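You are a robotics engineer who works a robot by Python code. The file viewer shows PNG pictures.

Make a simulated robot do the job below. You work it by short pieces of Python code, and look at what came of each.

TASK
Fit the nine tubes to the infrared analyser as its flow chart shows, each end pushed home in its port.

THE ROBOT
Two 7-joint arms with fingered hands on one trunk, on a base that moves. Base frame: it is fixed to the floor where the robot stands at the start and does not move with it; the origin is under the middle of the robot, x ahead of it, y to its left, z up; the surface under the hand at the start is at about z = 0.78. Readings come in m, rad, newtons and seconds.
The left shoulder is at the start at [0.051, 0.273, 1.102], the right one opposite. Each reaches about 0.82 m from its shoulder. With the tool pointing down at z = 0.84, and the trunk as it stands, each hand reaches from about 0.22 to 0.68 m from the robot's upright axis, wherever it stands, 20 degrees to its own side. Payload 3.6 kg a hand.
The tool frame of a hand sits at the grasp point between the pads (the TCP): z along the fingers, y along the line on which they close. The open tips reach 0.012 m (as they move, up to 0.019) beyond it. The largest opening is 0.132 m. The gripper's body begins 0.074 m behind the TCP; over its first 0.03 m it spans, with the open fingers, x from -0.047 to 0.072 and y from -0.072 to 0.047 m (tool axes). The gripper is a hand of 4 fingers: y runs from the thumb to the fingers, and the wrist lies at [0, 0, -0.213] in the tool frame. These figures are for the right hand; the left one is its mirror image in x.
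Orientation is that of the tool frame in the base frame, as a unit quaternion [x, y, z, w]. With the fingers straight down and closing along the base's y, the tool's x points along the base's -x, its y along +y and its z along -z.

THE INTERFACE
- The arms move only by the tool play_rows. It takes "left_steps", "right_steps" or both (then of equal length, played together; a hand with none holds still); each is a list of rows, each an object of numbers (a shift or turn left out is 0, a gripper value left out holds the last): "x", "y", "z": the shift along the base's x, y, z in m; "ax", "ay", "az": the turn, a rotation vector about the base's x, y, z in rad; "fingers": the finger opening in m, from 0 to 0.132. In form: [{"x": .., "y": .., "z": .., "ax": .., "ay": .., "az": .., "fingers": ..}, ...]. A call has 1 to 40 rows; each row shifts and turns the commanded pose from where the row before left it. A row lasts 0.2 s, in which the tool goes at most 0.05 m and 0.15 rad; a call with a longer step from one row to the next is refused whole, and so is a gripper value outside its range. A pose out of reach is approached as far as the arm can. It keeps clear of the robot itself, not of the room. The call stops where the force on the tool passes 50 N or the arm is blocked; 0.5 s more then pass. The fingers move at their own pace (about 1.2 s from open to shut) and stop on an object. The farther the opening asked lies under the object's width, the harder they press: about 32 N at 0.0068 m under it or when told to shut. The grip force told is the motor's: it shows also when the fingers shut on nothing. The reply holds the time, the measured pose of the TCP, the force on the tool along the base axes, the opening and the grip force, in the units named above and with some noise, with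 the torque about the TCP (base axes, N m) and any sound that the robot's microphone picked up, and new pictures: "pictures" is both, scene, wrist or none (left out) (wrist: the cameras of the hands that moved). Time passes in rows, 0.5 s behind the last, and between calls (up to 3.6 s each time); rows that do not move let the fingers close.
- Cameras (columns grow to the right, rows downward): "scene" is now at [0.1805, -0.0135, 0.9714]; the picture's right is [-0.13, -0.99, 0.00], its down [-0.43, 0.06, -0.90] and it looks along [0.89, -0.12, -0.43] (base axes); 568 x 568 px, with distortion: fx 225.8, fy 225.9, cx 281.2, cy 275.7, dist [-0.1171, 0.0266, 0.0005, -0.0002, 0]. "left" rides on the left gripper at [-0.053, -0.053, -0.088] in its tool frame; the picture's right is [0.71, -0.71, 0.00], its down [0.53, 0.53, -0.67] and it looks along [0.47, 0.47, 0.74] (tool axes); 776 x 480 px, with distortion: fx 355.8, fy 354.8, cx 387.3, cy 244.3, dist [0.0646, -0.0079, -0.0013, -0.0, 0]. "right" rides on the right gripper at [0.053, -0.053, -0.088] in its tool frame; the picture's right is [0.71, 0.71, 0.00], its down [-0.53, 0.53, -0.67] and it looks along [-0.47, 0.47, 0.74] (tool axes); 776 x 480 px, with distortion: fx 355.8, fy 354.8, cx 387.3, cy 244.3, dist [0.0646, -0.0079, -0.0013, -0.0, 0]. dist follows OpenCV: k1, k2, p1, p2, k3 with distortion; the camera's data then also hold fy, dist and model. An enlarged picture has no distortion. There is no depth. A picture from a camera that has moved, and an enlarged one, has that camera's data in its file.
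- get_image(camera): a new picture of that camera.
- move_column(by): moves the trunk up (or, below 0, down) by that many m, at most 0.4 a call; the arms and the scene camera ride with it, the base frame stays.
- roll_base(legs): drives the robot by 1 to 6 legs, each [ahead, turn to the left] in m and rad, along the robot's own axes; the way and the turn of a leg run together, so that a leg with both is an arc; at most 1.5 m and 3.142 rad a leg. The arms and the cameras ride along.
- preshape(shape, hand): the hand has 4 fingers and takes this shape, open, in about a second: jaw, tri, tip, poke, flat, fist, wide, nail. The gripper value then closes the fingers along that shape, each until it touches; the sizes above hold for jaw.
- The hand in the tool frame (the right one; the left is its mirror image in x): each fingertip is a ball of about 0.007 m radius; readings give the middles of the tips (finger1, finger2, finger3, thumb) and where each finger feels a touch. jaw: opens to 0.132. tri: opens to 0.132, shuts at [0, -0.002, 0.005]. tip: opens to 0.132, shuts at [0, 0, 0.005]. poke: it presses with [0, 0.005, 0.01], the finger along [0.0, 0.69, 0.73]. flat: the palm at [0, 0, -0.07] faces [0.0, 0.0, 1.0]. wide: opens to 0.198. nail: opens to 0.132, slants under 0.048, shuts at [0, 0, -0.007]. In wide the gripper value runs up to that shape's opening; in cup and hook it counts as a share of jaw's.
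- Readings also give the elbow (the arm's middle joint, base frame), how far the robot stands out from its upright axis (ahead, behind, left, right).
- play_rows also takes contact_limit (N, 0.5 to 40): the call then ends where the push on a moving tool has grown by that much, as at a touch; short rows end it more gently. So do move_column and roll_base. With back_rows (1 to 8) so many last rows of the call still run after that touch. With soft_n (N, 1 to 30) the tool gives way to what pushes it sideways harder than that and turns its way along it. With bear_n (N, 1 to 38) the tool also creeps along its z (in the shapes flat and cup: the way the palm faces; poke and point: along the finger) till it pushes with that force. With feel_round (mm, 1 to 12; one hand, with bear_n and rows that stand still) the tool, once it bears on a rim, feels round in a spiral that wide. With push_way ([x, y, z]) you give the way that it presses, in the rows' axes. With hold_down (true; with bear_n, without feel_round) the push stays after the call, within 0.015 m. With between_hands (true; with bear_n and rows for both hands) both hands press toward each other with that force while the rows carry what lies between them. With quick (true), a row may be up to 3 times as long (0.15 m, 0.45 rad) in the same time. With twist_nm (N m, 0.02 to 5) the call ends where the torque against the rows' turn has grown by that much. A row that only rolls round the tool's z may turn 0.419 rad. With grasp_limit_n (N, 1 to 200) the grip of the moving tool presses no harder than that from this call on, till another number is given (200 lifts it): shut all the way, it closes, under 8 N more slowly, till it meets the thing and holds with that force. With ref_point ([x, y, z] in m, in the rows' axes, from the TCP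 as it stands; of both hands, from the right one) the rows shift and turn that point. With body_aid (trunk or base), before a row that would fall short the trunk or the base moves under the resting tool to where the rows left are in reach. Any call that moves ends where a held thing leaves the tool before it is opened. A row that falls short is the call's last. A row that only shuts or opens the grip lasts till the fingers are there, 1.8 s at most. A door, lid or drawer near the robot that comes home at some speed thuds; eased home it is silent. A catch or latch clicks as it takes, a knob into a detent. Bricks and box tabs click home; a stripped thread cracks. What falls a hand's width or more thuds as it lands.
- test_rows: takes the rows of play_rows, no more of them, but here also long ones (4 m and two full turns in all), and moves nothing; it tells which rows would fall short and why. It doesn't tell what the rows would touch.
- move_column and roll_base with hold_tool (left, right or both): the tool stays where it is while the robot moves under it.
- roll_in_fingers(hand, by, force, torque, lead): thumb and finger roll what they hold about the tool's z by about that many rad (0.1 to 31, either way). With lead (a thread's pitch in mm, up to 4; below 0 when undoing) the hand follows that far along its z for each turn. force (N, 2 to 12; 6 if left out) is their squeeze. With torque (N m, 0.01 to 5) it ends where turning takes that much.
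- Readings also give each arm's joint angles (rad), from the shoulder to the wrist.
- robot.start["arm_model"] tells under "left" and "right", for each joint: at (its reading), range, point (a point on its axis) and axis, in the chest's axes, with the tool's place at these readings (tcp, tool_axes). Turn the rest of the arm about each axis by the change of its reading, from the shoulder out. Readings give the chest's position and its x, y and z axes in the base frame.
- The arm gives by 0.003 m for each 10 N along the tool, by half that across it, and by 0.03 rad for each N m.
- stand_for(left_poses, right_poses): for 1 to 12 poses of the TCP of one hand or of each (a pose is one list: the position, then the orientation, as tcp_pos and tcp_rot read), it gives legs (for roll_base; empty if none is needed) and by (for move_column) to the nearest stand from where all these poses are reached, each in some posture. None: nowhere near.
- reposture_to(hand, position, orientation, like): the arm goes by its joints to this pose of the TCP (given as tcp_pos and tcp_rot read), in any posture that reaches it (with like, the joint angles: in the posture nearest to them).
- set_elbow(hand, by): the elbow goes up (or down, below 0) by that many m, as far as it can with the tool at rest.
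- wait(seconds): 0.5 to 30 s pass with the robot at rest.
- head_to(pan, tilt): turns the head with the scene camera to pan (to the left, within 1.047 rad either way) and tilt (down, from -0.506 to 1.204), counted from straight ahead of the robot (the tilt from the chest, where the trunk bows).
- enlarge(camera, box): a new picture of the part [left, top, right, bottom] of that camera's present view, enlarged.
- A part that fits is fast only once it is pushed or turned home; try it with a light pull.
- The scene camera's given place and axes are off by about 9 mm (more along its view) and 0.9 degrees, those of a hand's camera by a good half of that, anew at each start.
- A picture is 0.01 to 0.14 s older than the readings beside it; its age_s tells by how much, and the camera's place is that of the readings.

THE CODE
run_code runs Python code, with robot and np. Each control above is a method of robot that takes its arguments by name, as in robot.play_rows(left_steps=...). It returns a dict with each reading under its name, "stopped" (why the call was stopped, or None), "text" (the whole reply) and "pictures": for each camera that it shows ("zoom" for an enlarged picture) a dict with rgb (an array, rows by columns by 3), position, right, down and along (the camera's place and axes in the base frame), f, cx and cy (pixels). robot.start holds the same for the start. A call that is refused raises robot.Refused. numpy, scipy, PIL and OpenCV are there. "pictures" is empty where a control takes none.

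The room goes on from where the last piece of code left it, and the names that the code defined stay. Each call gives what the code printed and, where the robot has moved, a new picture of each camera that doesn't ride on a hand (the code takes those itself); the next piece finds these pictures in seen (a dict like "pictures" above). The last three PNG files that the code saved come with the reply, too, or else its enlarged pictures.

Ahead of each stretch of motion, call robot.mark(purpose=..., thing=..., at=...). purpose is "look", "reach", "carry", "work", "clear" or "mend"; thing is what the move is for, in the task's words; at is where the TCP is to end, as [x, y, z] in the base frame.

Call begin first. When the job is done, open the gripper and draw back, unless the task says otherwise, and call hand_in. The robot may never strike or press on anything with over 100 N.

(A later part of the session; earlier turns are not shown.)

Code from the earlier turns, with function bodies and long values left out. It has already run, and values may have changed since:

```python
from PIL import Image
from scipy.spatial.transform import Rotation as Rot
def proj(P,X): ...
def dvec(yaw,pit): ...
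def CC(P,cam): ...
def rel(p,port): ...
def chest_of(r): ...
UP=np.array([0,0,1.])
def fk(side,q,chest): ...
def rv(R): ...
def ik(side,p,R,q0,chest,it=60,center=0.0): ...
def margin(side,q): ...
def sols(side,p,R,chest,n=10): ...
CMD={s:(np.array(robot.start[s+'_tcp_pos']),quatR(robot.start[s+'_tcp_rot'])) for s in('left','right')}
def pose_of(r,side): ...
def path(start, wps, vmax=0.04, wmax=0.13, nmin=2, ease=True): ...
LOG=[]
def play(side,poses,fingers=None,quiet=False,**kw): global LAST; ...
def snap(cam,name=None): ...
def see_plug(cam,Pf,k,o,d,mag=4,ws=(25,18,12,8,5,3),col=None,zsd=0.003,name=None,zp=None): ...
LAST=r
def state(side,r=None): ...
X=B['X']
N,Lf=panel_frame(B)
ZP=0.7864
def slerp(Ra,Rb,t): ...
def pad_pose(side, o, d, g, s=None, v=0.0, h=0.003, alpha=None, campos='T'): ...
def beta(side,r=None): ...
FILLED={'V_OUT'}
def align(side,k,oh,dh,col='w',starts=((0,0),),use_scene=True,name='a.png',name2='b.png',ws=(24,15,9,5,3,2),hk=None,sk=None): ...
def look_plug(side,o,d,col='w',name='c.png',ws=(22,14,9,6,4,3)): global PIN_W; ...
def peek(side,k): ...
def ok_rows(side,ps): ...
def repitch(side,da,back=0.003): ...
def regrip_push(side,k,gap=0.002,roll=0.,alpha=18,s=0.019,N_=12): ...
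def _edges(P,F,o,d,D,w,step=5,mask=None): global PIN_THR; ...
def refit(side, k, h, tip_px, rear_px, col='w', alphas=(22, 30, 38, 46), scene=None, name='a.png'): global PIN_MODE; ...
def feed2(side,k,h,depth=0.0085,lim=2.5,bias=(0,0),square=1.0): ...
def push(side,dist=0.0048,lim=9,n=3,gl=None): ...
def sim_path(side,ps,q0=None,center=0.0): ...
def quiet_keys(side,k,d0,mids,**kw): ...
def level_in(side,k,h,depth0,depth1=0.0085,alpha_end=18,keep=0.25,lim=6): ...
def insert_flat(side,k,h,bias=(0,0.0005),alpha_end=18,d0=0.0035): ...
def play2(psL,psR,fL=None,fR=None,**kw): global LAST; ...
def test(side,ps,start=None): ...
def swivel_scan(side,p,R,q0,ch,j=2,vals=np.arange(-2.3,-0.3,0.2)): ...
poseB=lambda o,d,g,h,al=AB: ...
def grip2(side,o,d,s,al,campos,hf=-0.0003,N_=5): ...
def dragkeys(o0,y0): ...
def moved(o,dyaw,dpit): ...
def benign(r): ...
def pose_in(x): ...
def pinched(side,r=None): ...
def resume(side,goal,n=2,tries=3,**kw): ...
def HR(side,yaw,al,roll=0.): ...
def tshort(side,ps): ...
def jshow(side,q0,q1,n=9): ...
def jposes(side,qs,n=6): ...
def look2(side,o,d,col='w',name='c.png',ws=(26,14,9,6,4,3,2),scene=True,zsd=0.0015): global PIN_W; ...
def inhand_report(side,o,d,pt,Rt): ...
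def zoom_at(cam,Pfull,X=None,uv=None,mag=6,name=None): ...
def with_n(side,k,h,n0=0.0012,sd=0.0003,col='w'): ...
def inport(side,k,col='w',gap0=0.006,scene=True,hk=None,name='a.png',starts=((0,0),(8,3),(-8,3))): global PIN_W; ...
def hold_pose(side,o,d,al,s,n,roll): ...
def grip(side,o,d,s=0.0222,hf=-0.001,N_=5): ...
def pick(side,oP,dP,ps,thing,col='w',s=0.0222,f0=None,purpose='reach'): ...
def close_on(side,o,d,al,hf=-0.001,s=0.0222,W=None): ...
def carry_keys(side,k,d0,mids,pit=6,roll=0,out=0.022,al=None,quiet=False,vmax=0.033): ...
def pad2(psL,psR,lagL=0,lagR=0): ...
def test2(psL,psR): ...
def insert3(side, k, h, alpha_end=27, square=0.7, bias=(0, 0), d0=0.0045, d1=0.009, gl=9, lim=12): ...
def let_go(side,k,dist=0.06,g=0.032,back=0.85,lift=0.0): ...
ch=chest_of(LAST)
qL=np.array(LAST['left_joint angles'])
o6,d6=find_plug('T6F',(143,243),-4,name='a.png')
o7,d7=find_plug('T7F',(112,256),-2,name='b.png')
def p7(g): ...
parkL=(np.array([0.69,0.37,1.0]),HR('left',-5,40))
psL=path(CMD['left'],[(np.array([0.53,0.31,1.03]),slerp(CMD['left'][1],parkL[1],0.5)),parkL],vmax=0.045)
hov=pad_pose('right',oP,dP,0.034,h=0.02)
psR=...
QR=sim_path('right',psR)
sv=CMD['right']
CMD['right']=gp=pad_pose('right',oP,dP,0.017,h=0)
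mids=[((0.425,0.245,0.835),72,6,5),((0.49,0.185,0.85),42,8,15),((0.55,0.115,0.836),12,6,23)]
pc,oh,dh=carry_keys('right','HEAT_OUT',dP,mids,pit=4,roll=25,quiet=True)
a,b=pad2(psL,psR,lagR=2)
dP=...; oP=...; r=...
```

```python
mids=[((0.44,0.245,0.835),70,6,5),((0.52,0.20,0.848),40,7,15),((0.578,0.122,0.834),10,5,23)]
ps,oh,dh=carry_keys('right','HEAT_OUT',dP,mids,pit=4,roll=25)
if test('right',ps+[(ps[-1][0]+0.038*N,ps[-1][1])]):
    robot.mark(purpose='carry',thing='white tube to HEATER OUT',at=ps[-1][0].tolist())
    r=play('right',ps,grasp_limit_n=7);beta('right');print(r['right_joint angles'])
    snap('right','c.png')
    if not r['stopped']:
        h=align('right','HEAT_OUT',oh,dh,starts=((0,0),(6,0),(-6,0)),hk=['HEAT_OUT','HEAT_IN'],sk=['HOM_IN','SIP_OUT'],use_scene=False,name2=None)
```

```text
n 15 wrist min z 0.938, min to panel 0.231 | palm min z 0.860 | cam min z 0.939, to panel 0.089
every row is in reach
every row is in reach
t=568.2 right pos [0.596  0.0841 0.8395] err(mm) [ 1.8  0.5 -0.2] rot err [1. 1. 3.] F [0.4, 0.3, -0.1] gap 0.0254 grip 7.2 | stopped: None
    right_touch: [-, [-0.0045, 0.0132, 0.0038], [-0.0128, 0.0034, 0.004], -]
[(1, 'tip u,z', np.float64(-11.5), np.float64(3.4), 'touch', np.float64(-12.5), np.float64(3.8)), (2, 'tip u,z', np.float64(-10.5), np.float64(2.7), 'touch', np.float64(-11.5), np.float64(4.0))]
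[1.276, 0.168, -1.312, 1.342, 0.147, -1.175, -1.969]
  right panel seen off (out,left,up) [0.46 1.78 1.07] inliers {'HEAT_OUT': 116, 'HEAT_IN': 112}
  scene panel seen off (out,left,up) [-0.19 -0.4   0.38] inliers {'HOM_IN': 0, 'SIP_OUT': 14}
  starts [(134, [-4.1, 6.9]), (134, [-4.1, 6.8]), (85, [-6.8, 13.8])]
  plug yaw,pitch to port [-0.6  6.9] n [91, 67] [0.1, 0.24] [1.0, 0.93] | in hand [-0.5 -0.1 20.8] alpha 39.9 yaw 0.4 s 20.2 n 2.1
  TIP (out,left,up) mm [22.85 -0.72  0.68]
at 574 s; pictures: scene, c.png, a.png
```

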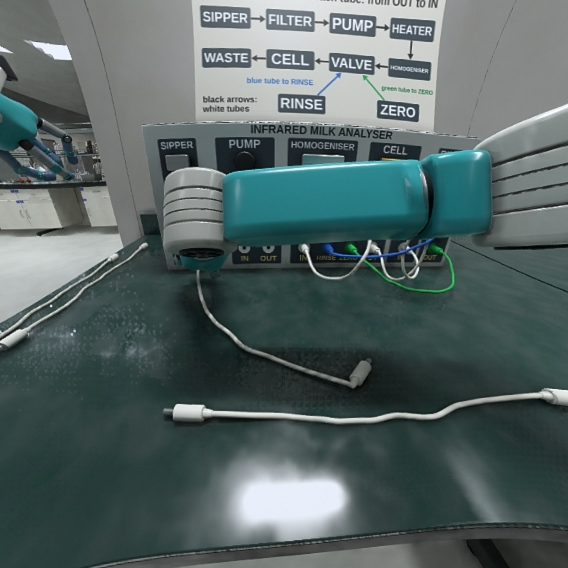

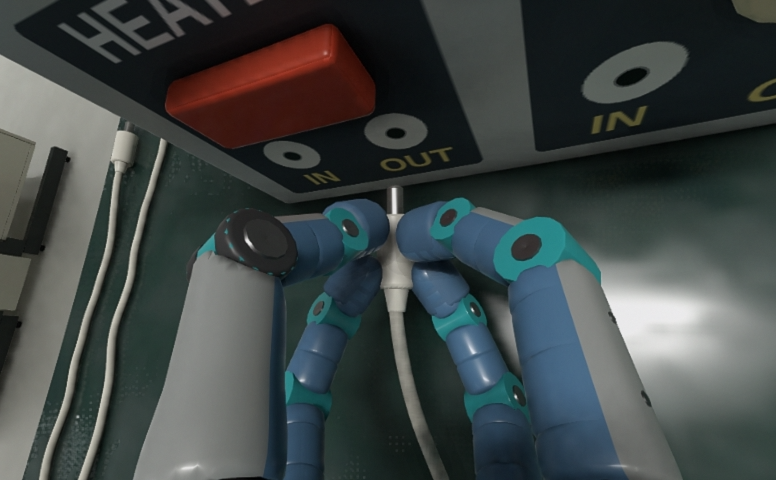

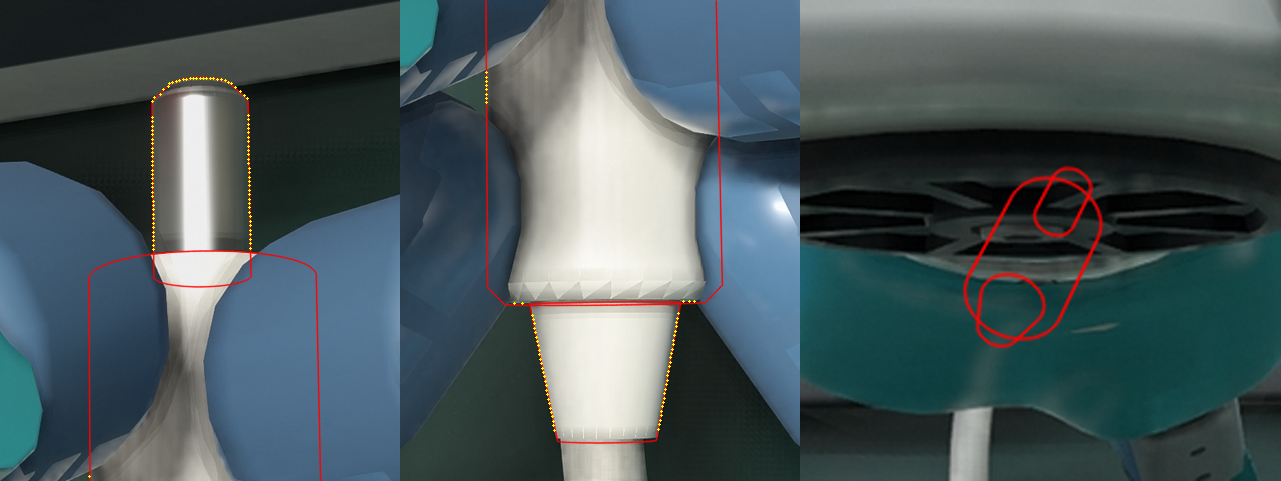

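```python
ok=insert3('right','HEAT_OUT',h,alpha_end=21,square=0.2,d0=0.004);peek('right','HEAT_OUT')
```

```text
t=578.6 right pos [0.6227 0.0823 0.8405] err(mm) [-1.4  0.4 -0.5] rot err [-2.  3. -0.] F [-2.0, 0.7, -0.4] gap 0.0257 grip 6.8 | stopped: None
    right_touch: [-, [-0.004, 0.0131, 0.0024], [-0.0137, 0.0032, 0.0036], -]
[(1, 'tip u,z', np.float64(-11.5), np.float64(3.4), 'touch', np.float64(-12.1), np.float64(2.4)), (2, 'tip u,z', np.float64(-10.5), np.float64(2.7), 'touch', np.float64(-12.0), np.float64(3.6))]
  flatten 13.7 deg (left 0.1), pin depth by travel 8.0 mm
t=580.3 right pos [0.6278 0.0844 0.8404] err(mm) [-4.1  3.  -0.6] rot err [2. 5. 4.] F [-7.8, -1.1, 0.9] gap 0.0251 grip 8.9 | stopped: None
    right_touch: [-, [-0.003, 0.0134, 0.0042], [-0.0123, 0.0038, 0.0058], -]
  no snap
[(1, 'tip u,z', np.float64(-11.5), np.float64(3.4), 'touch', np.float64(-11.6), np.float64(4.2)), (2, 'tip u,z', np.float64(-10.5), np.float64(2.7), 'touch', np.float64(-11.4), np.float64(5.8))]
at 582 s; pictures: scene, b.png
```

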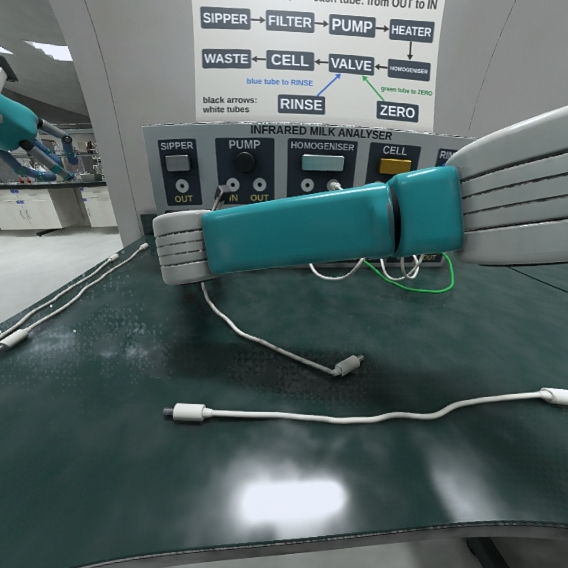

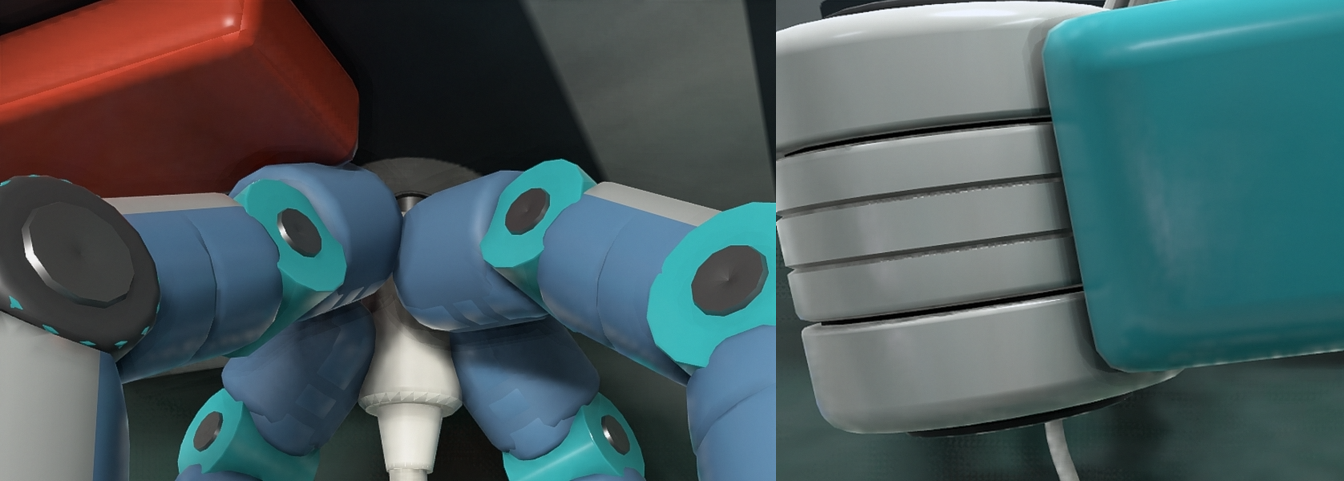

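```python
state('right');F=np.array(LAST['right_ft_force']);T=np.array(LAST['right_torque']);print('lever',np.cross(F,T)/(F@F))
f=inport('right','HEAT_OUT',gap0=0.003,scene=False,hk=['FIL_IN'],starts=((0,0),(0,5)));print(rel(f['pt'],'HEAT_OUT'))
```

```text
right_ft_force: [-7.8, -1.1, 0.9]
right_torque: [-0.02, 0.1, 0.02]
right_finger_gap: 0.0251
right_gripper_force: 8.9
right_fingertips: [[0.0065, -0.0007, -0.0015], [0.0, 0.0162, 0.0034], [-0.0151, -0.0002, 0.0027], [-0.0001, -0.0111, 0.0007]]
right_touch: [-, [-0.003, 0.0134, 0.0042], [-0.0123, 0.0038, 0.0058], -]
lever [-0.0018  0.0022 -0.0128]
  right panel seen off (out,left,up) [0.3  0.42 0.52] inliers {'FIL_IN': 116}
   61 gap 4.3 [-1.3  3.4] [-0.2  0.2] [1.0, 1.0]
   61 gap 4.3 [-1.3  3.4] [-0.2  0.2] [1.0, 1.0]
  in hand alpha 25.0 yaw -1.3 s 16.4 n 0.4 v -0.7
[ 0.0201 -0.0048  0.0108]
at 587 s; pictures: a.png
```

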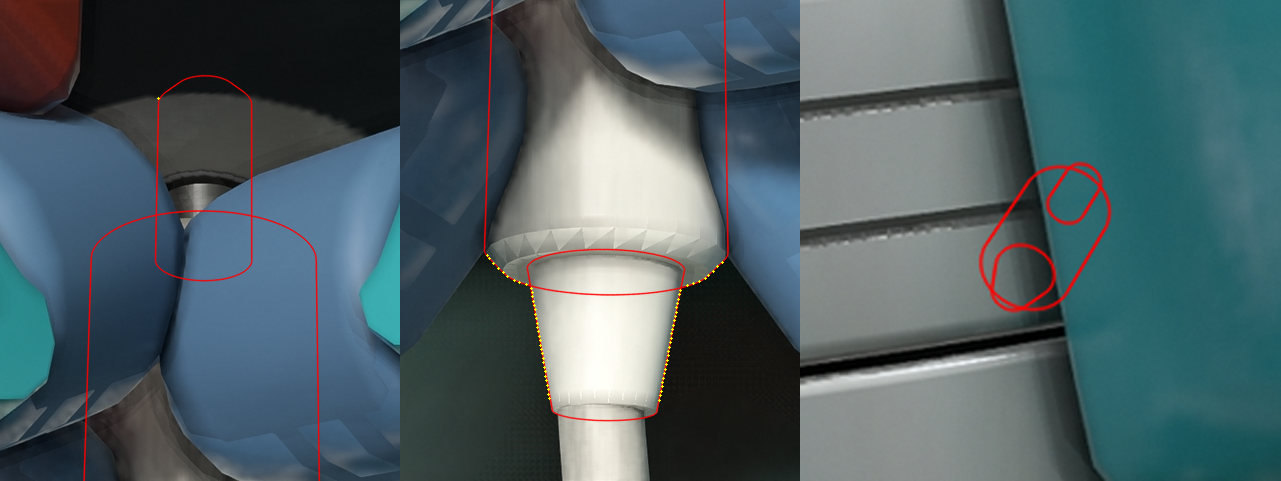

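```python
def cage_push(side,k,f,roll,al=20,s=0.022,n=-0.003,N_=12):
    p0,R0=f['pt'],f['Rt'];F=max(0,-np.array(LAST[side+'_ft_force'])@N);un=(CMD[side][0]-p0)@N;print('  unload %.1f mm'%(un*1000))
    CMD[side]=(p0+N*max(0,min(un,F/2000)),R0)
    d=f['d']+N;d/=np.linalg.norm(d);(p1,R1),oh,dh=hold_pose(side,X[k]-f['gap']*d,d,al,s,n,roll)
    piv=f['o']-0.02*f['d'];l0=R0.T@(piv-p0);l1=R1.T@(piv-p1);ang=np.linalg.norm(rv(R1@R0.T));m=max(2,int(np.ceil(ang/0.12)))
    ps=[(p0,R0)]+[(piv-slerp(R0,R1,a)@(l0+(l1-l0)*a),slerp(R0,R1,a)) for a in np.arange(1,m+1)/m]+[(p1,R1)]*2
    r=play(side,ps,fingers=[0.028]*(m+1)+[0.019,0.0],grasp_limit_n=8);beta(side)
    if r['stopped']: return False
    ok=push(side,f['gap']+0.0048,lim=15,n=3,gl=N_);beta(side)
    if ok: FILLED.add(k)
    return ok
ok=cage_push('right','HEAT_OUT',f,25);peek('right','HEAT_OUT')
```

```text
unload 5.0 mm
t=595.8 right pos [0.6221 0.0855 0.8376] err(mm) [1.2 1.4 0.5] rot err [ 0. -6. -3.] F [-0.6, 0.1, -0.2] gap 0.0202 grip 7.9 | stopped: None
    right_touch: [[0.0015, -0.0016, 0.0024], [-0.0017, 0.0106, 0.0043], [-0.011, 0.0022, 0.003], -]
[(0, 'tip u,z', np.float64(5.2), np.float64(0.5), 'touch', np.float64(2.2), np.float64(2.4)), (1, 'tip u,z', np.float64(-10.7), np.float64(3.4), 'touch', np.float64(-8.7), np.float64(4.3)), (2, 'tip u,z', np.float64(-10.7), np.float64(3.8), 'touch', np.float64(-9.3), np.float64(3.0))]
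t=597.0 right pos [0.6262 0.085  0.837 ] err(mm) [-3.7  1.4 -0.1] rot err [-1. -5. -4.] F [-6.3, -2.4, -0.6] gap 0.0203 grip 11.8 | stopped: None
    right_touch: [[0.003, -0.0002, 0.0038], [-0.0012, 0.0107, 0.0028], [-0.0112, 0.0016, 0.0031], -]
    heard: snap
  SNAP
[(0, 'tip u,z', np.float64(4.5), np.float64(-0.2), 'touch', np.float64(2.3), np.float64(3.8)), (1, 'tip u,z', np.float64(-10.5), np.float64(4.4), 'touch', np.float64(-8.4), np.float64(2.8)), (2, 'tip u,z', np.float64(-10.0), np.float64(4.2), 'touch', np.float64(-9.1), np.float64(3.1))]
at 597 s; pictures: scene, b.png
```

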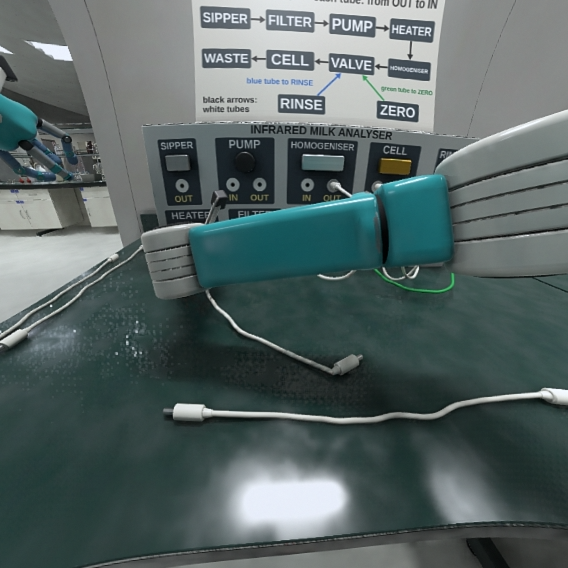

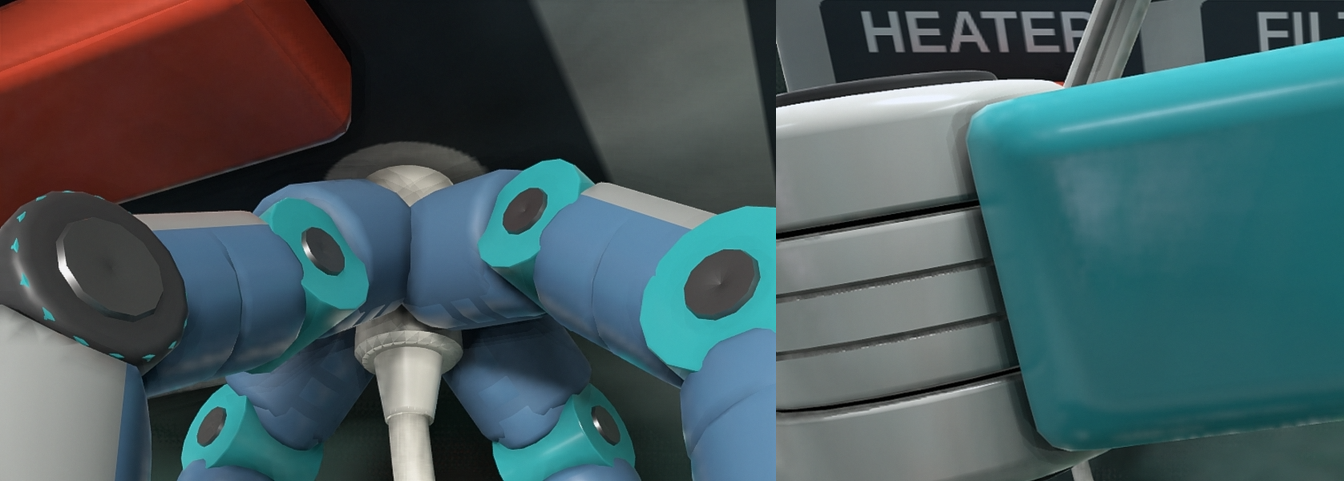

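```python
p0,R0=CMD['right'];z=R0[:,2];zz=z-(z@N)*N;p0=p0-N*6.3/2600
ps=[(p0,R0),(p0-N*0.003,R0),(p0-N*0.010-zz*0.003,R0),(p0-N*0.022-zz*0.02,R0)]
parkR=(np.array([0.50,-0.22,1.09]),HR('right',15,35))
ps+=path(ps[-1],[(p0-N*0.055-zz*0.075,slerp(R0,parkR[1],0.12)),(np.array([0.53,-0.02,0.99]),slerp(R0,parkR[1],0.55)),parkR],vmax=0.045)
print(sim_path('right',ps)[::3].round(2))
if test('right',ps):
    robot.mark(purpose='clear',thing='tube end in HEATER OUT',at=parkR[0].tolist())
    r=play('right',ps,fingers=[None,0.032,0.032,0.034]+[None]*(len(ps)-4));print(r['right_joint angles'])
PL=snap('left','l.png')
f6=see_plug('left',PL,'T6F',X['T6F']+0.013*d6,d6,mag=6,name='a.png',zp=ZP,zsd=0.0007)
f7=see_plug('left',PL,'T7F',X['T7F']+0.013*d7,d7,mag=6,name='b.png',zp=ZP,zsd=0.0007)
```

```text
[[ 1.26  0.02 -1.38  1.07 -0.14 -1.19 -1.78  1.  ]
 [ 1.25  0.05 -1.38  1.2  -0.14 -1.28 -1.79  1.  ]
 [ 1.31  0.3  -1.32  1.72  0.07 -1.51 -2.04  1.  ]
 [ 1.41  0.63 -1.15  2.09  0.42 -1.56 -2.29  1.  ]
 [ 1.43  1.04 -0.96  2.28  0.81 -1.44 -2.55  1.  ]
 [ 1.38  1.35 -0.85  2.29  1.08 -1.26 -2.82  1.  ]]
every row is in reach
t=600.8 right pos [ 0.5017 -0.2184  1.0899] err(mm) [ 1.7  1.6 -0.1] rot err [ 4. -7. -3.] F [-1.1, 0.8, -0.1] gap 0.0342 grip 0.1 | stopped: None
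[1.375, 1.342, -0.826, 2.29, 1.079, -1.269, -2.82]
T6F o [0.8243 0.2987 0.7866] yaw,pitch [-3.9 -0.5] [0.27] [0.91] moved(mm) [-1.4  0.1  0.4]
T7F o [0.7456 0.3443 0.7875] yaw,pitch [-2.2 -0.3] [0.22] [0.97] moved(mm) [1.1 1.7 1.2]
at 601 s; pictures: scene, l.png, a.png, b.png
```

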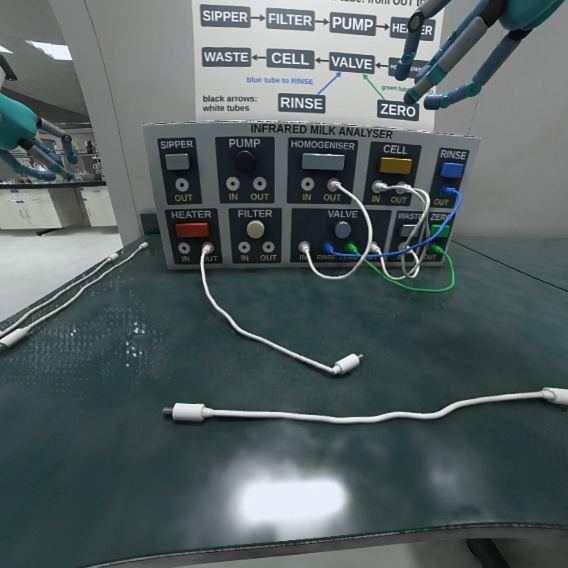

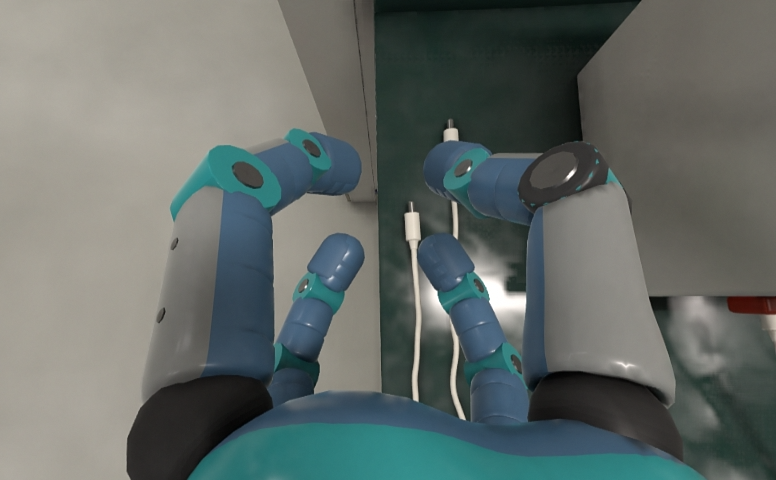

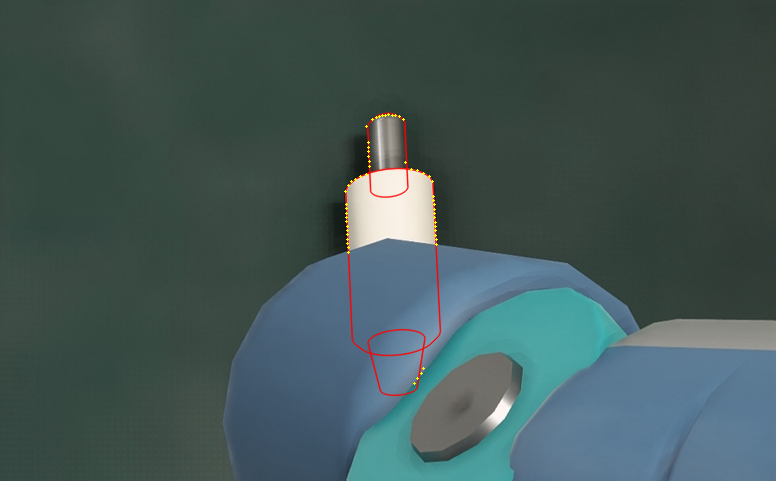

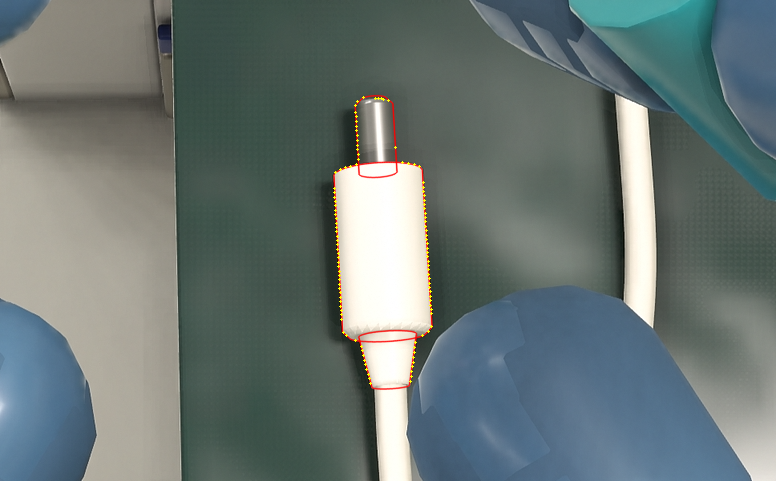

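```python
o6=f6['o'].copy();o6[2]=ZP;d6=dvec(f6['x'][3],0);AL3=np.radians(39)
robot.mark(purpose='reach',thing='white tube, end for FILTER IN',at=pad_pose('left',o6,d6,0.017,h=0,alpha=AL3)[0].tolist())
r=robot.move_column(by=-0.08);LAST=r;print(r['text']);ch=chest_of(r)
for s in('left','right'): CMD[s]=pose_of(r,s)
hov=pad_pose('left',o6,d6,0.034,h=0.02,alpha=AL3);gp=pad_pose('left',o6,d6,0.017,h=-0.001,alpha=AL3)
ps=path(CMD['left'],[(np.array([0.775,0.315,0.87]),slerp(CMD['left'][1],hov[1],0.8)),hov]);print(sim_path('left',ps+[gp]).round(2));test('left',ps+[gp])
```

```text
time: 602.3
left_tcp_pos: [0.6906, 0.3705, 0.9221]
left_tcp_rot: [-0.31, 0.852, -0.178, 0.383]
left_ft_force: [-0.4, -0.1, -0.6]
left_torque: [-0.01, -0.02, 0.0]
left_finger_gap: 0.0336
left_gripper_force: 0.0
left_shape: jaw
left_fingertips: [[-0.0236, 0.0, 0.0048], [-0.0007, 0.0242, 0.0049], [0.024, 0.0002, 0.0046], [0.0006, -0.0233, 0.0044]]
left_joint angles: [1.295, 1.213, -0.934, 1.499, -2.019, 0.956, -0.197]
left_elbow: [0.2738, 0.5133, 1.0181]
right_tcp_pos: [0.5005, -0.219, 1.0123]
right_tcp_rot: [0.854, -0.231, 0.403, -0.232]
right_ft_force: [0.2, 0.4, -0.7]
right_torque: [0.04, 0.01, 0.0]
right_finger_gap: 0.0342
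right_gripper_force: 0.0
right_shape: jaw
right_fingertips: [[0.0234, 0.0001, 0.0051], [0.0001, 0.0228, 0.0049], [-0.0221, -0.0005, 0.0054], [-0.0005, -0.0239, 0.0048]]
right_joint angles: [1.428, 1.379, -0.794, 2.328, 1.103, -1.292, -2.803]
right_elbow: [0.2416, -0.5318, 1.0663]
trunk travel left (down, up): [-0.28, 0.396]
robot x, y, heading: [-0.0008, 0.0002, 0.0]
stands out: [0.718, 0.259, 0.58, 0.597]
chest position: [0.0232, 0.001, 0.9999]
chest axes: [[0.9935, 0.0001, -0.1135], [-0.0001, 1.0, 0.0001], [0.1135, -0.0001, 0.9935]]
head pan, tilt: [-0.131, 0.447]
[[ 1.32  1.15 -0.95  1.43 -2.05  0.95 -0.2   1.  ]
 [ 1.35  1.03 -0.98  1.29 -2.09  0.92 -0.21  1.  ]
 [ 1.37  0.91 -1.    1.13 -2.12  0.87 -0.24  1.  ]
 [ 1.39  0.78 -1.02  0.93 -2.12  0.79 -0.31  1.  ]
 [ 1.39  0.69 -1.02  0.77 -2.1   0.73 -0.38  1.  ]
 [ 1.4   0.65 -1.02  0.69 -2.08  0.7  -0.43  1.  ]
 [ 1.36  0.64 -1.03  0.7  -2.1   0.66 -0.4   1.  ]]
every row is in reach
at 602 s; pictures: scene
```

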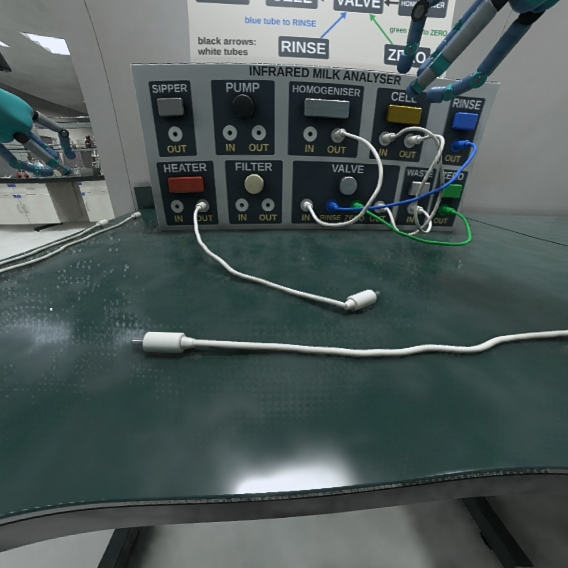

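```python
qL=np.array(LAST['left_joint angles'])
for hh in (0.06,):
    g_=pad_pose('left',o6,d6,0.034,h=hh,alpha=AL3)
    Qs=swivel_scan('left',*g_,[1.53,0.7,-2.0,0.75,0.8,-0.3,-2.4],ch,vals=np.arange(-2.3,-1.0,0.2))
for al,roll in((37,-30),(25,-30)):
    g,oh,dh=hold_pose('left',X['FIL_IN'],N,al,0.022,0.002,roll);print(al,[(q.round(2).tolist(),round(margin('left',q),2)) for q in sols('left',*g,ch,n=12)[:3]])
jshow('left',qL,Qs[2])
```

```text
-2.3 [ 1.85  0.64 -2.3   0.73  2.3  -0.34 -3.67] cost 3.3e-17 margin -0.67 elbow [0.367 0.338 1.075]
-2.1 [ 1.8   0.68 -2.1   0.73  2.01 -0.4  -3.56] cost 3.5e-15 margin -0.55 elbow [0.365 0.35  1.065]
-1.9 [ 1.74  0.71 -1.9   0.73  1.79 -0.46 -3.5 ] cost 3.7e-16 margin -0.50 elbow [0.364 0.36  1.053]
-1.7 [ 1.67  0.73 -1.7   0.73  1.6  -0.53 -3.48] cost 2.2e-18 margin -0.48 elbow [0.364 0.368 1.04 ]
-1.5 [ 1.61  0.73 -1.5   0.73  1.44 -0.6  -3.49] cost 2.4e-15 margin -0.49 elbow [0.363 0.373 1.025]
-1.3 [ 1.54  0.72 -1.3   0.73  1.29 -0.67 -3.51] cost 6.8e-17 margin -0.51 elbow [0.362 0.375 1.01 ]
-1.1 [ 1.48  0.69 -1.1   0.73  1.15 -0.74 -3.55] cost 2.8e-16 margin -0.55 elbow [0.362 0.374 0.995]
37 [([1.57, 0.68, -1.45, 1.7, 0.52, -0.91, -1.91], 0.81), ([1.58, 0.68, -1.47, 1.7, -2.62, 0.9, 1.25], 0.24)]
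25 [([1.37, 0.6, -1.3, 1.74, 0.16, -1.13, -1.89], 0.77), ([2.08, 0.46, -2.2, 1.74, -2.85, 0.94, 2.17], 0.01)]
0.00 tcp [0.69  0.372 0.923] palm [0.621 0.378 0.981] cam [0.669 0.374 1.05 ] wrist [0.527 0.386 1.06 ] elbow [0.271 0.513 1.018]
0.12 tcp [0.686 0.288 0.899] palm [0.628 0.325 0.958] cam [0.678 0.315 1.025] wrist [0.549 0.375 1.037] elbow [0.288 0.497 1.017]
0.25 tcp [0.693 0.229 0.909] palm [0.641 0.286 0.955] cam [0.683 0.28  1.028] wrist [0.569 0.364 1.017] elbow [0.303 0.48  1.019]
0.38 tcp [0.72  0.203 0.932] palm [0.663 0.266 0.961] cam [0.696 0.271 1.039] wrist [0.585 0.353 1.001] elbow [0.318 0.462 1.021]
0.50 tcp [0.76  0.209 0.946] palm [0.692 0.265 0.964] cam [0.714 0.28  1.044] wrist [0.6   0.343 0.988] elbow [0.331 0.443 1.026]
0.62 tcp [0.798 0.237 0.941] palm [0.72  0.278 0.958] cam [0.736 0.293 1.039] wrist [0.613 0.334 0.981] elbow [0.342 0.423 1.031]
0.75 tcp [0.821 0.272 0.919] palm [0.738 0.295 0.945] cam [0.757 0.305 1.026] wrist [0.624 0.326 0.979] elbow [0.351 0.402 1.037]
0.88 tcp [0.824 0.297 0.889] palm [0.744 0.306 0.929] cam [0.775 0.31  1.008] wrist [0.635 0.319 0.985] elbow [0.359 0.381 1.045]
1.00 tcp [0.809 0.3   0.863] palm [0.74  0.304 0.92 ] cam [0.786 0.301 0.99 ] wrist [0.644 0.311 0.997] elbow [0.364 0.36  1.053]
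at 602 s; pictures: none, as the robot has not moved
```

```python
ps=path(CMD['left'],[(np.array([0.775,0.315,0.87]),slerp(CMD['left'][1],hov[1],0.8)),hov]);Q=sim_path('left',ps+[gp])
mids6=[((0.80,0.300,0.845),-4,15,0),((0.745,0.295,0.93),-8,32,0),((0.665,0.262,1.01),-18,46,0),((0.59,0.195,1.02),-40,46,-6),((0.505,0.06,0.955),-68,30,-12),((0.43,-0.10,0.865),-84,14,-14),((0.485,-0.055,0.85),-48,10,-24),((0.565,0.005,0.836),-14,6,-30)]
sv=CMD['left'];CMD['left']=gp
pc,oh,dh=carry_keys('left','FIL_IN',d6,mids6,pit=4,roll=-31,al=AL3,quiet=True,vmax=0.04);CMD['left']=sv
print(len(pc));print(sim_path('left',pc,q0=Q[-1,:7])[::3].round(2))
gflat,_,_=hold_pose('left',X['FIL_IN']+0.003*N,N,20,0.022,0.0,-31)
full=[hov,gp]+pc+[gflat];print(len(full),tshort('left',full[:2]+pc[1::2]+[pc[-1],gflat])[:400])
W=np.array([p-0.213*R[:,2] for p,R in pc]);print(W[::3].round(3))
```

```text
34
[[ 1.36  0.68 -1.03  0.78 -2.14  0.67 -0.34  1.  ]
 [ 1.15  0.95 -0.92  1.41 -2.84  0.63  0.32  1.  ]
 [ 0.73  0.69 -0.19  1.78 -2.86  0.64 -0.26  1.  ]
 [ 0.66  0.92 -0.23  2.   -2.51  0.45 -0.28  1.  ]
 [ 0.97  1.34 -0.81  2.01 -1.98 -0.08 -0.35  1.  ]
 [ 1.59  1.33 -1.58  1.97 -2.37 -0.36  0.23  1.  ]
 [ 1.78  1.07 -1.78  1.93 -2.51 -0.34  0.4   1.  ]
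 [ 1.9   0.73 -1.89  1.81 -2.52 -0.3   0.51  1.  ]
 [ 1.67  0.84 -1.62  1.97 -2.42  0.15  0.51  1.  ]
 [ 1.39  0.84 -1.31  2.07 -2.6   0.6   0.72  1.  ]
 [ 1.28  0.78 -1.2   2.04 -2.74  0.93  0.95  1.  ]
 [ 1.3   0.66 -1.17  1.86 -2.77  1.08  1.05  1.  ]]
37 left hand would fall short: row 21 (row 21: joint 5 at its end (1 is at the shoulder); short by 0.023 m and 0.192 rad; another posture of the arm reaches the last pose; with body_aid the robot looks for a place from which the rows are in reach)
[[0.636 0.312 0.946]
 [0.55  0.319 0.947]
 [0.474 0.332 0.971]
 [0.423 0.349 0.988]
 [0.424 0.352 0.991]
 [0.442 0.312 0.99 ]
 [0.447 0.221 0.979]
 [0.443 0.115 0.96 ]
 [0.411 0.133 0.954]
 [0.387 0.138 0.949]
 [0.388 0.13  0.945]
 [0.422 0.102 0.942]]
at 602 s; pictures: scene
```

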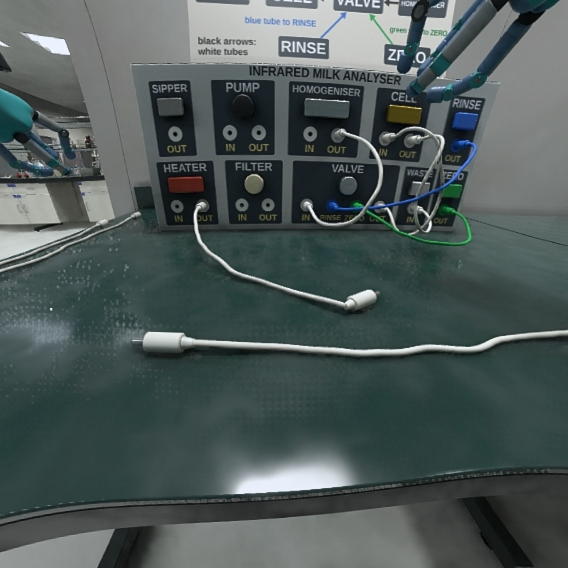

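```python
sv=CMD['left'];CMD['left']=gp
pc,oh,dh=carry_keys('left','FIL_IN',d6,mids6,pit=3,roll=-34,al=AL3,quiet=True,vmax=0.04);CMD['left']=sv
gend,_,_=hold_pose('left',X['FIL_IN']+0.004*N,N,32,0.022,0.0,-34)
t=tshort('left',[hov,gp]+pc+[gend]);print(t[:300])
if 'every row' in t:
    r=play('left',ps);print(r['left_joint angles'])
    oP,dP,f=look_plug('left',o6,d6);snap('left','a.png')
```

```text
every row is in reach
t=603.9 left pos [0.8105 0.2999 0.8203] err(mm) [ 1.1  0.2 -3.1] rot err [-2.  6. -3.] F [0.6, 0.4, -0.4] gap 0.0336 grip 0.0 | stopped: None
[1.396, 0.651, -1.012, 0.698, -2.072, 0.702, -0.435]
  plug [0.8242 0.2988 0.7869] yaw -3.6 141 [0.49] [0.95] vs expected mm [-0.1  0.2  0.5] | hand err [ 1.6  0.8 -1.8]
at 604 s; pictures: scene, c.png, a.png
```

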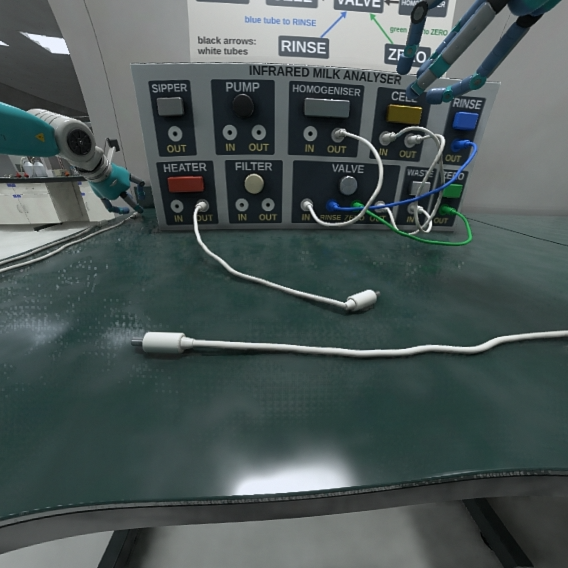

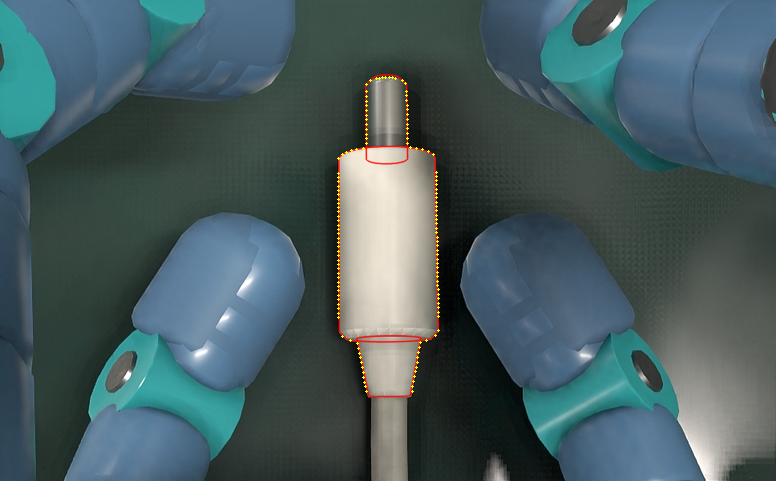

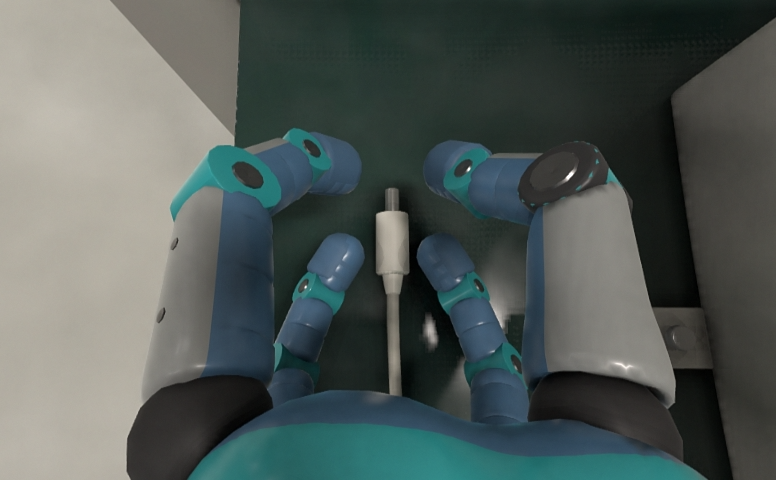

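```python
def grip(side,o,d,s=0.0222,hf=-0.001,N_=5,al=None):
    h0=(CMD[side][0]-pad_pose(side,o,d,0.034,s,0,0,al)[0])[2]
    W=([(None,0.034,0.5*(h0+0.006))] if h0>0.013 else [])+[(None,0.034,0.0062),(0.030,0.030,0.0035+0.5*hf),(0.026,0.026,0.002+hf),(0.022,0.022,0.0008+hf),(0.018,0.019,0.0003+hf),(0.0,0.017,hf)]
    ps=[pad_pose(side,o,d,gp,s,0,h_,al) for g,gp,h_ in W];ps.append(ps[-1]);fs=[w[0] for w in W]+[0.0]
    r=play(side,ps,fingers=fs,grasp_limit_n=N_);beta(side)
    P=snap(side);Z=zoom_at(side,P,uv=(388,255 if side=='right' else 235),mag=3);im=Z['rgb'][:,138:638];Ps=snap('scene');uv=proj(CC(Ps,'scene'),o-0.015*d+0.01*UP)
    if 0<uv[0]<568 and 0<uv[1]<568: im=np.hstack([im,zoom_at('scene',Ps,uv=uv,mag=6)['rgb'][43:524]])
    Image.fromarray(im).save('b.png');return r
r=grip('left',oP,dP,s=0.0226,hf=-0.0015,al=AL3)
```

```text
t=610.3 left pos [0.8064 0.2989 0.7993] err(mm) [ 1.  -1.1  1.8] rot err [ 4. -4.  0.] F [0.4, -0.5, 4.1] gap 0.0252 grip 5.2 | stopped: None
    left_touch: [-, [0.0035, 0.0127, 0.0041], [0.0135, 0.0042, 0.0041], -]
[(1, 'tip u,z', np.float64(-10.8), np.float64(3.8), 'touch', np.float64(-11.5), np.float64(4.1)), (2, 'tip u,z', np.float64(-11.2), np.float64(3.5), 'touch', np.float64(-12.5), np.float64(4.1))]
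at 612 s; pictures: scene, b.png
```

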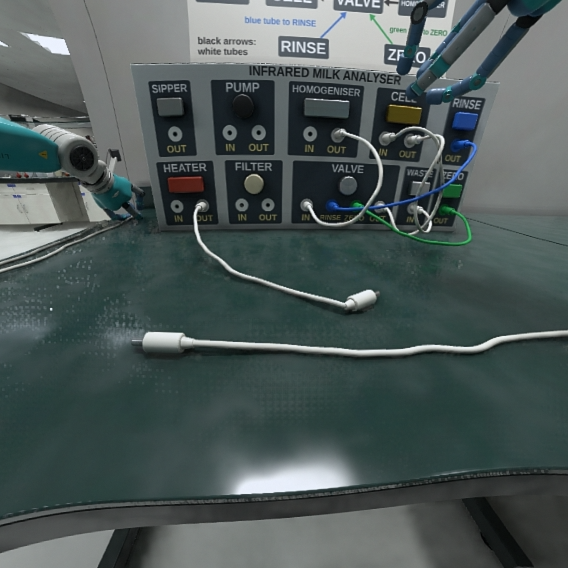

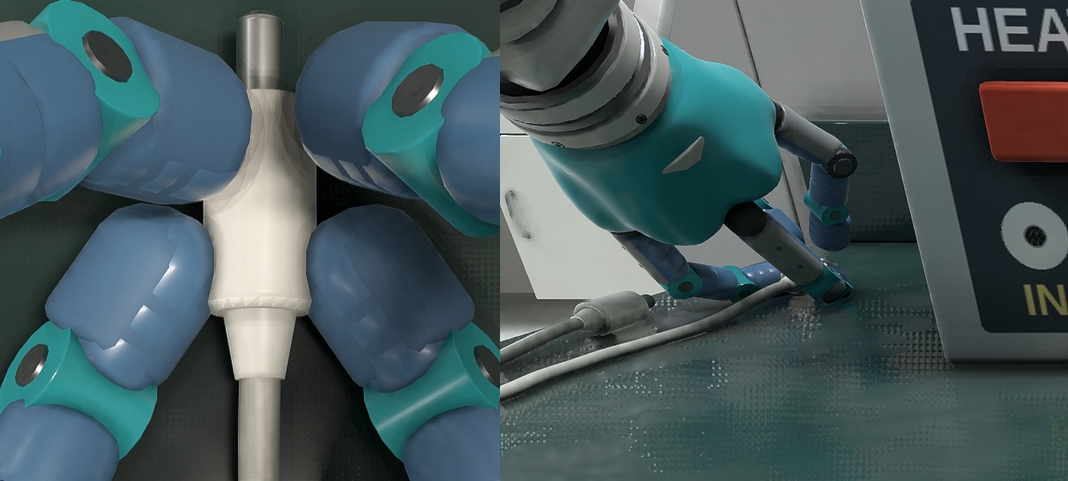

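```python
ps,oh,dh=carry_keys('left','FIL_IN',dP,mids6,pit=3,roll=-34,al=AL3,vmax=0.04)
if ok_rows('left',ps):
    robot.mark(purpose='carry',thing='white tube to FILTER IN',at=ps[-1][0].tolist())
    r=play('left',ps,grasp_limit_n=7);beta('left');print(r['left_joint angles'])
    snap('left','c.png')
    if not r['stopped']:
        h=align('left','FIL_IN',oh,dh,starts=((0,0),(6,0),(12,0)),hk=['FIL_IN','FIL_OUT'],sk=['HOM_IN'],use_scene=False,name2='b.png')
```

```text
n 34 wrist min z 0.941, min to panel 0.026 | palm min z 0.865 | cam min z 0.943, to panel -0.117
every row is in reach
t=623.0 left pos [0.553  0.0217 0.8479] err(mm) [-38.   -0.8   8.8] rot err [  66.  -74. -167.] F [-0.8, -0.4, -0.4] gap 0.0237 grip 7.1 | stopped: stopped in row 33 (left hand): the arm was blocked (forearm on something outside); the commanded pose is now the measured one
    left_touch: [-, [0.0042, 0.0119, 0.0042], [0.0127, 0.0027, 0.0039], -]
[(1, 'tip u,z', np.float64(-11.7), np.float64(3.1), 'touch', np.float64(-11.4), np.float64(4.2)), (2, 'tip u,z', np.float64(-10.6), np.float64(2.7), 'touch', np.float64(-10.9), np.float64(3.9))]
[0.983, 0.581, -0.829, 2.005, -2.768, 1.119, 0.597]
at 624 s; hardest press of base, trunk or arm so far: 38 N; pictures: scene, c.png
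```

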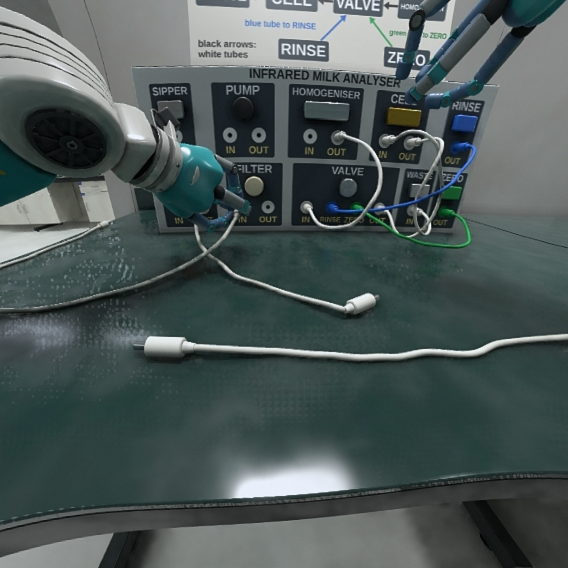

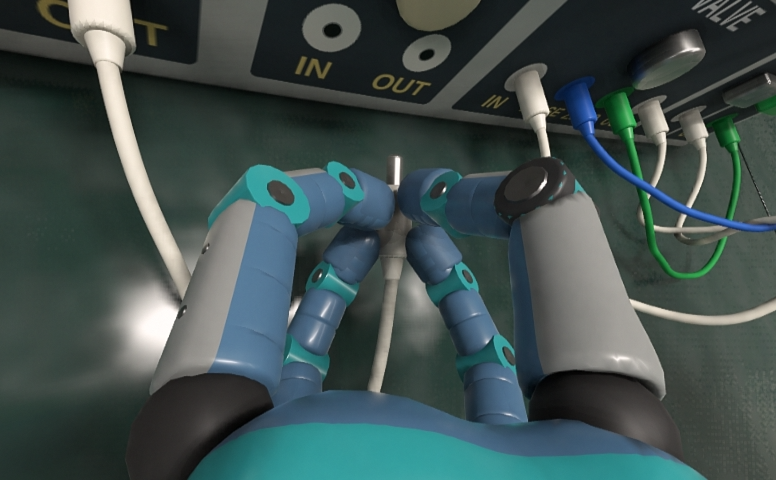

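```python
print(LAST['text']);ch=chest_of(LAST);print(fk('left',np.array(LAST['left_joint angles']),ch)[2].round(3))
snap('right','a.png')
```

```text
time: 623.0
left_tcp_pos: [0.553, 0.0217, 0.8479]
left_tcp_rot: [-0.323, 0.789, -0.434, 0.291]
left_ft_force: [-0.8, -0.4, -0.4]
left_torque: [-0.01, 0.03, -0.03]
left_finger_gap: 0.0237
left_gripper_force: 7.1
left_shape: jaw
left_fingertips: [[-0.0089, -0.0001, -0.0003], [0.0011, 0.0154, 0.0031], [0.0147, 0.0003, 0.0027], [0.0001, -0.012, 0.0017]]
left_touch: [-, [0.0042, 0.0119, 0.0042], [0.0127, 0.0027, 0.0039], -]
left_joint angles: [0.983, 0.581, -0.829, 2.005, -2.768, 1.119, 0.597]
left_elbow: [0.3106, 0.389, 0.8525]
right_tcp_pos: [0.5016, -0.2191, 1.0087]
right_tcp_rot: [0.855, -0.231, 0.402, -0.233]
right_ft_force: [-0.6, 0.5, -0.8]
right_torque: [0.0, -0.01, -0.03]
right_finger_gap: 0.0342
right_gripper_force: 0.0
right_shape: jaw
right_fingertips: [[0.0234, 0.0001, 0.0051], [0.0001, 0.0228, 0.0049], [-0.0221, -0.0005, 0.0054], [-0.0005, -0.0239, 0.0048]]
right_joint angles: [1.414, 1.374, -0.803, 2.334, 1.086, -1.285, -2.796]
right_elbow: [0.2379, -0.5313, 1.069]
left joints allow a turn about the tool's z of: [4.363, -2.967]
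the left forearm leant on something, up to 44 N
trunk travel left (down, up): [-0.281, 0.395]
robot x, y, heading: [-0.0008, 0.0002, 0.0]
stands out: [0.573, 0.261, 0.457, 0.596]
chest position: [0.025, -0.0002, 1.0045]
chest axes: [[0.9938, 0.0, -0.1115], [0.0, 1.0, 0.0], [0.1115, 0.0, 0.9938]]
head pan, tilt: [-0.131, 0.447]
hardest press of base, trunk or arm so far: 38 N
stops so far: 1
stopped in row 33 (left hand): the arm was blocked (forearm on something outside); the commanded pose is now the measured one
[[0.044 0.214 1.004]
 [0.062 0.28  1.01 ]
 [0.131 0.319 0.963]
 [0.311 0.388 0.855]
 [0.356 0.305 0.876]
 [0.395 0.126 0.947]
 [0.436 0.099 0.922]]
at 626 s; hardest press of base, trunk or arm so far: 38 N; pictures: a.png
```

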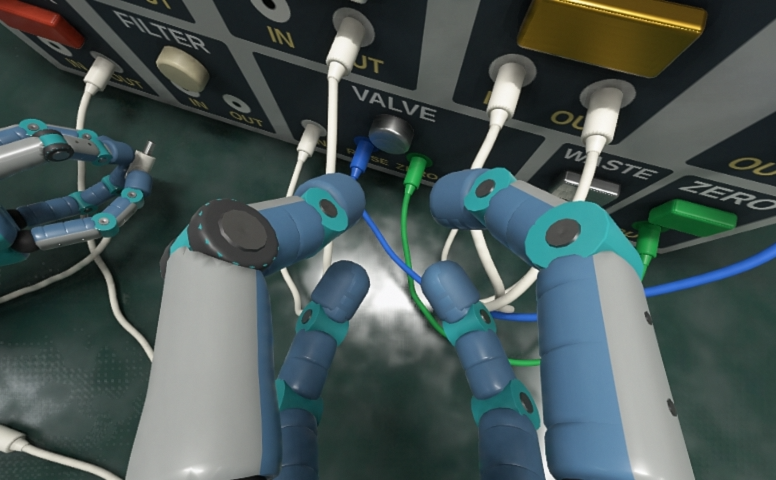

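```python
robot.mark(purpose='mend',thing='left elbow up off the bench',at=list(LAST['left_tcp_pos']))
r=robot.set_elbow(hand='left',by=0.2);LAST=r;LOG.append({k:v for k,v in r.items() if k!='pictures'});print(r['stopped'],r['left_elbow'],r['left_joint angles'],r['left_tcp_pos'],r.get('left_touch'),r['left_finger_gap']);print(r['text'][-300:])
CMD['left']=pose_of(r,'left');ch=chest_of(r)
r=robot.get_image(camera='right');Image.fromarray(r['pictures']['right']['rgb']).save('a.png')
```

```text
None [0.3545, 0.3974, 1.0371] [1.621, 0.829, -1.587, 2.026, -2.838, 0.873, 1.396] [0.5527, 0.022, 0.8477] [None, [0.0037, 0.0121, 0.0038], [0.013, 0.003, 0.0037], None] 0.0235
 x, y, heading: [-0.0008, 0.0002, 0.0]
stands out: [0.573, 0.26, 0.467, 0.596]
chest position: [0.0246, 0.0001, 1.0003]
chest axes: [[0.9935, 0.0, -0.1142], [0.0, 1.0, -0.0001], [0.1142, 0.0001, 0.9935]]
head pan, tilt: [-0.131, 0.447]
hardest press of base, trunk or arm so far: 38 N
stops so far: 1
at 629 s; hardest press of base, trunk or arm so far: 38 N; pictures: scene, a.png
```

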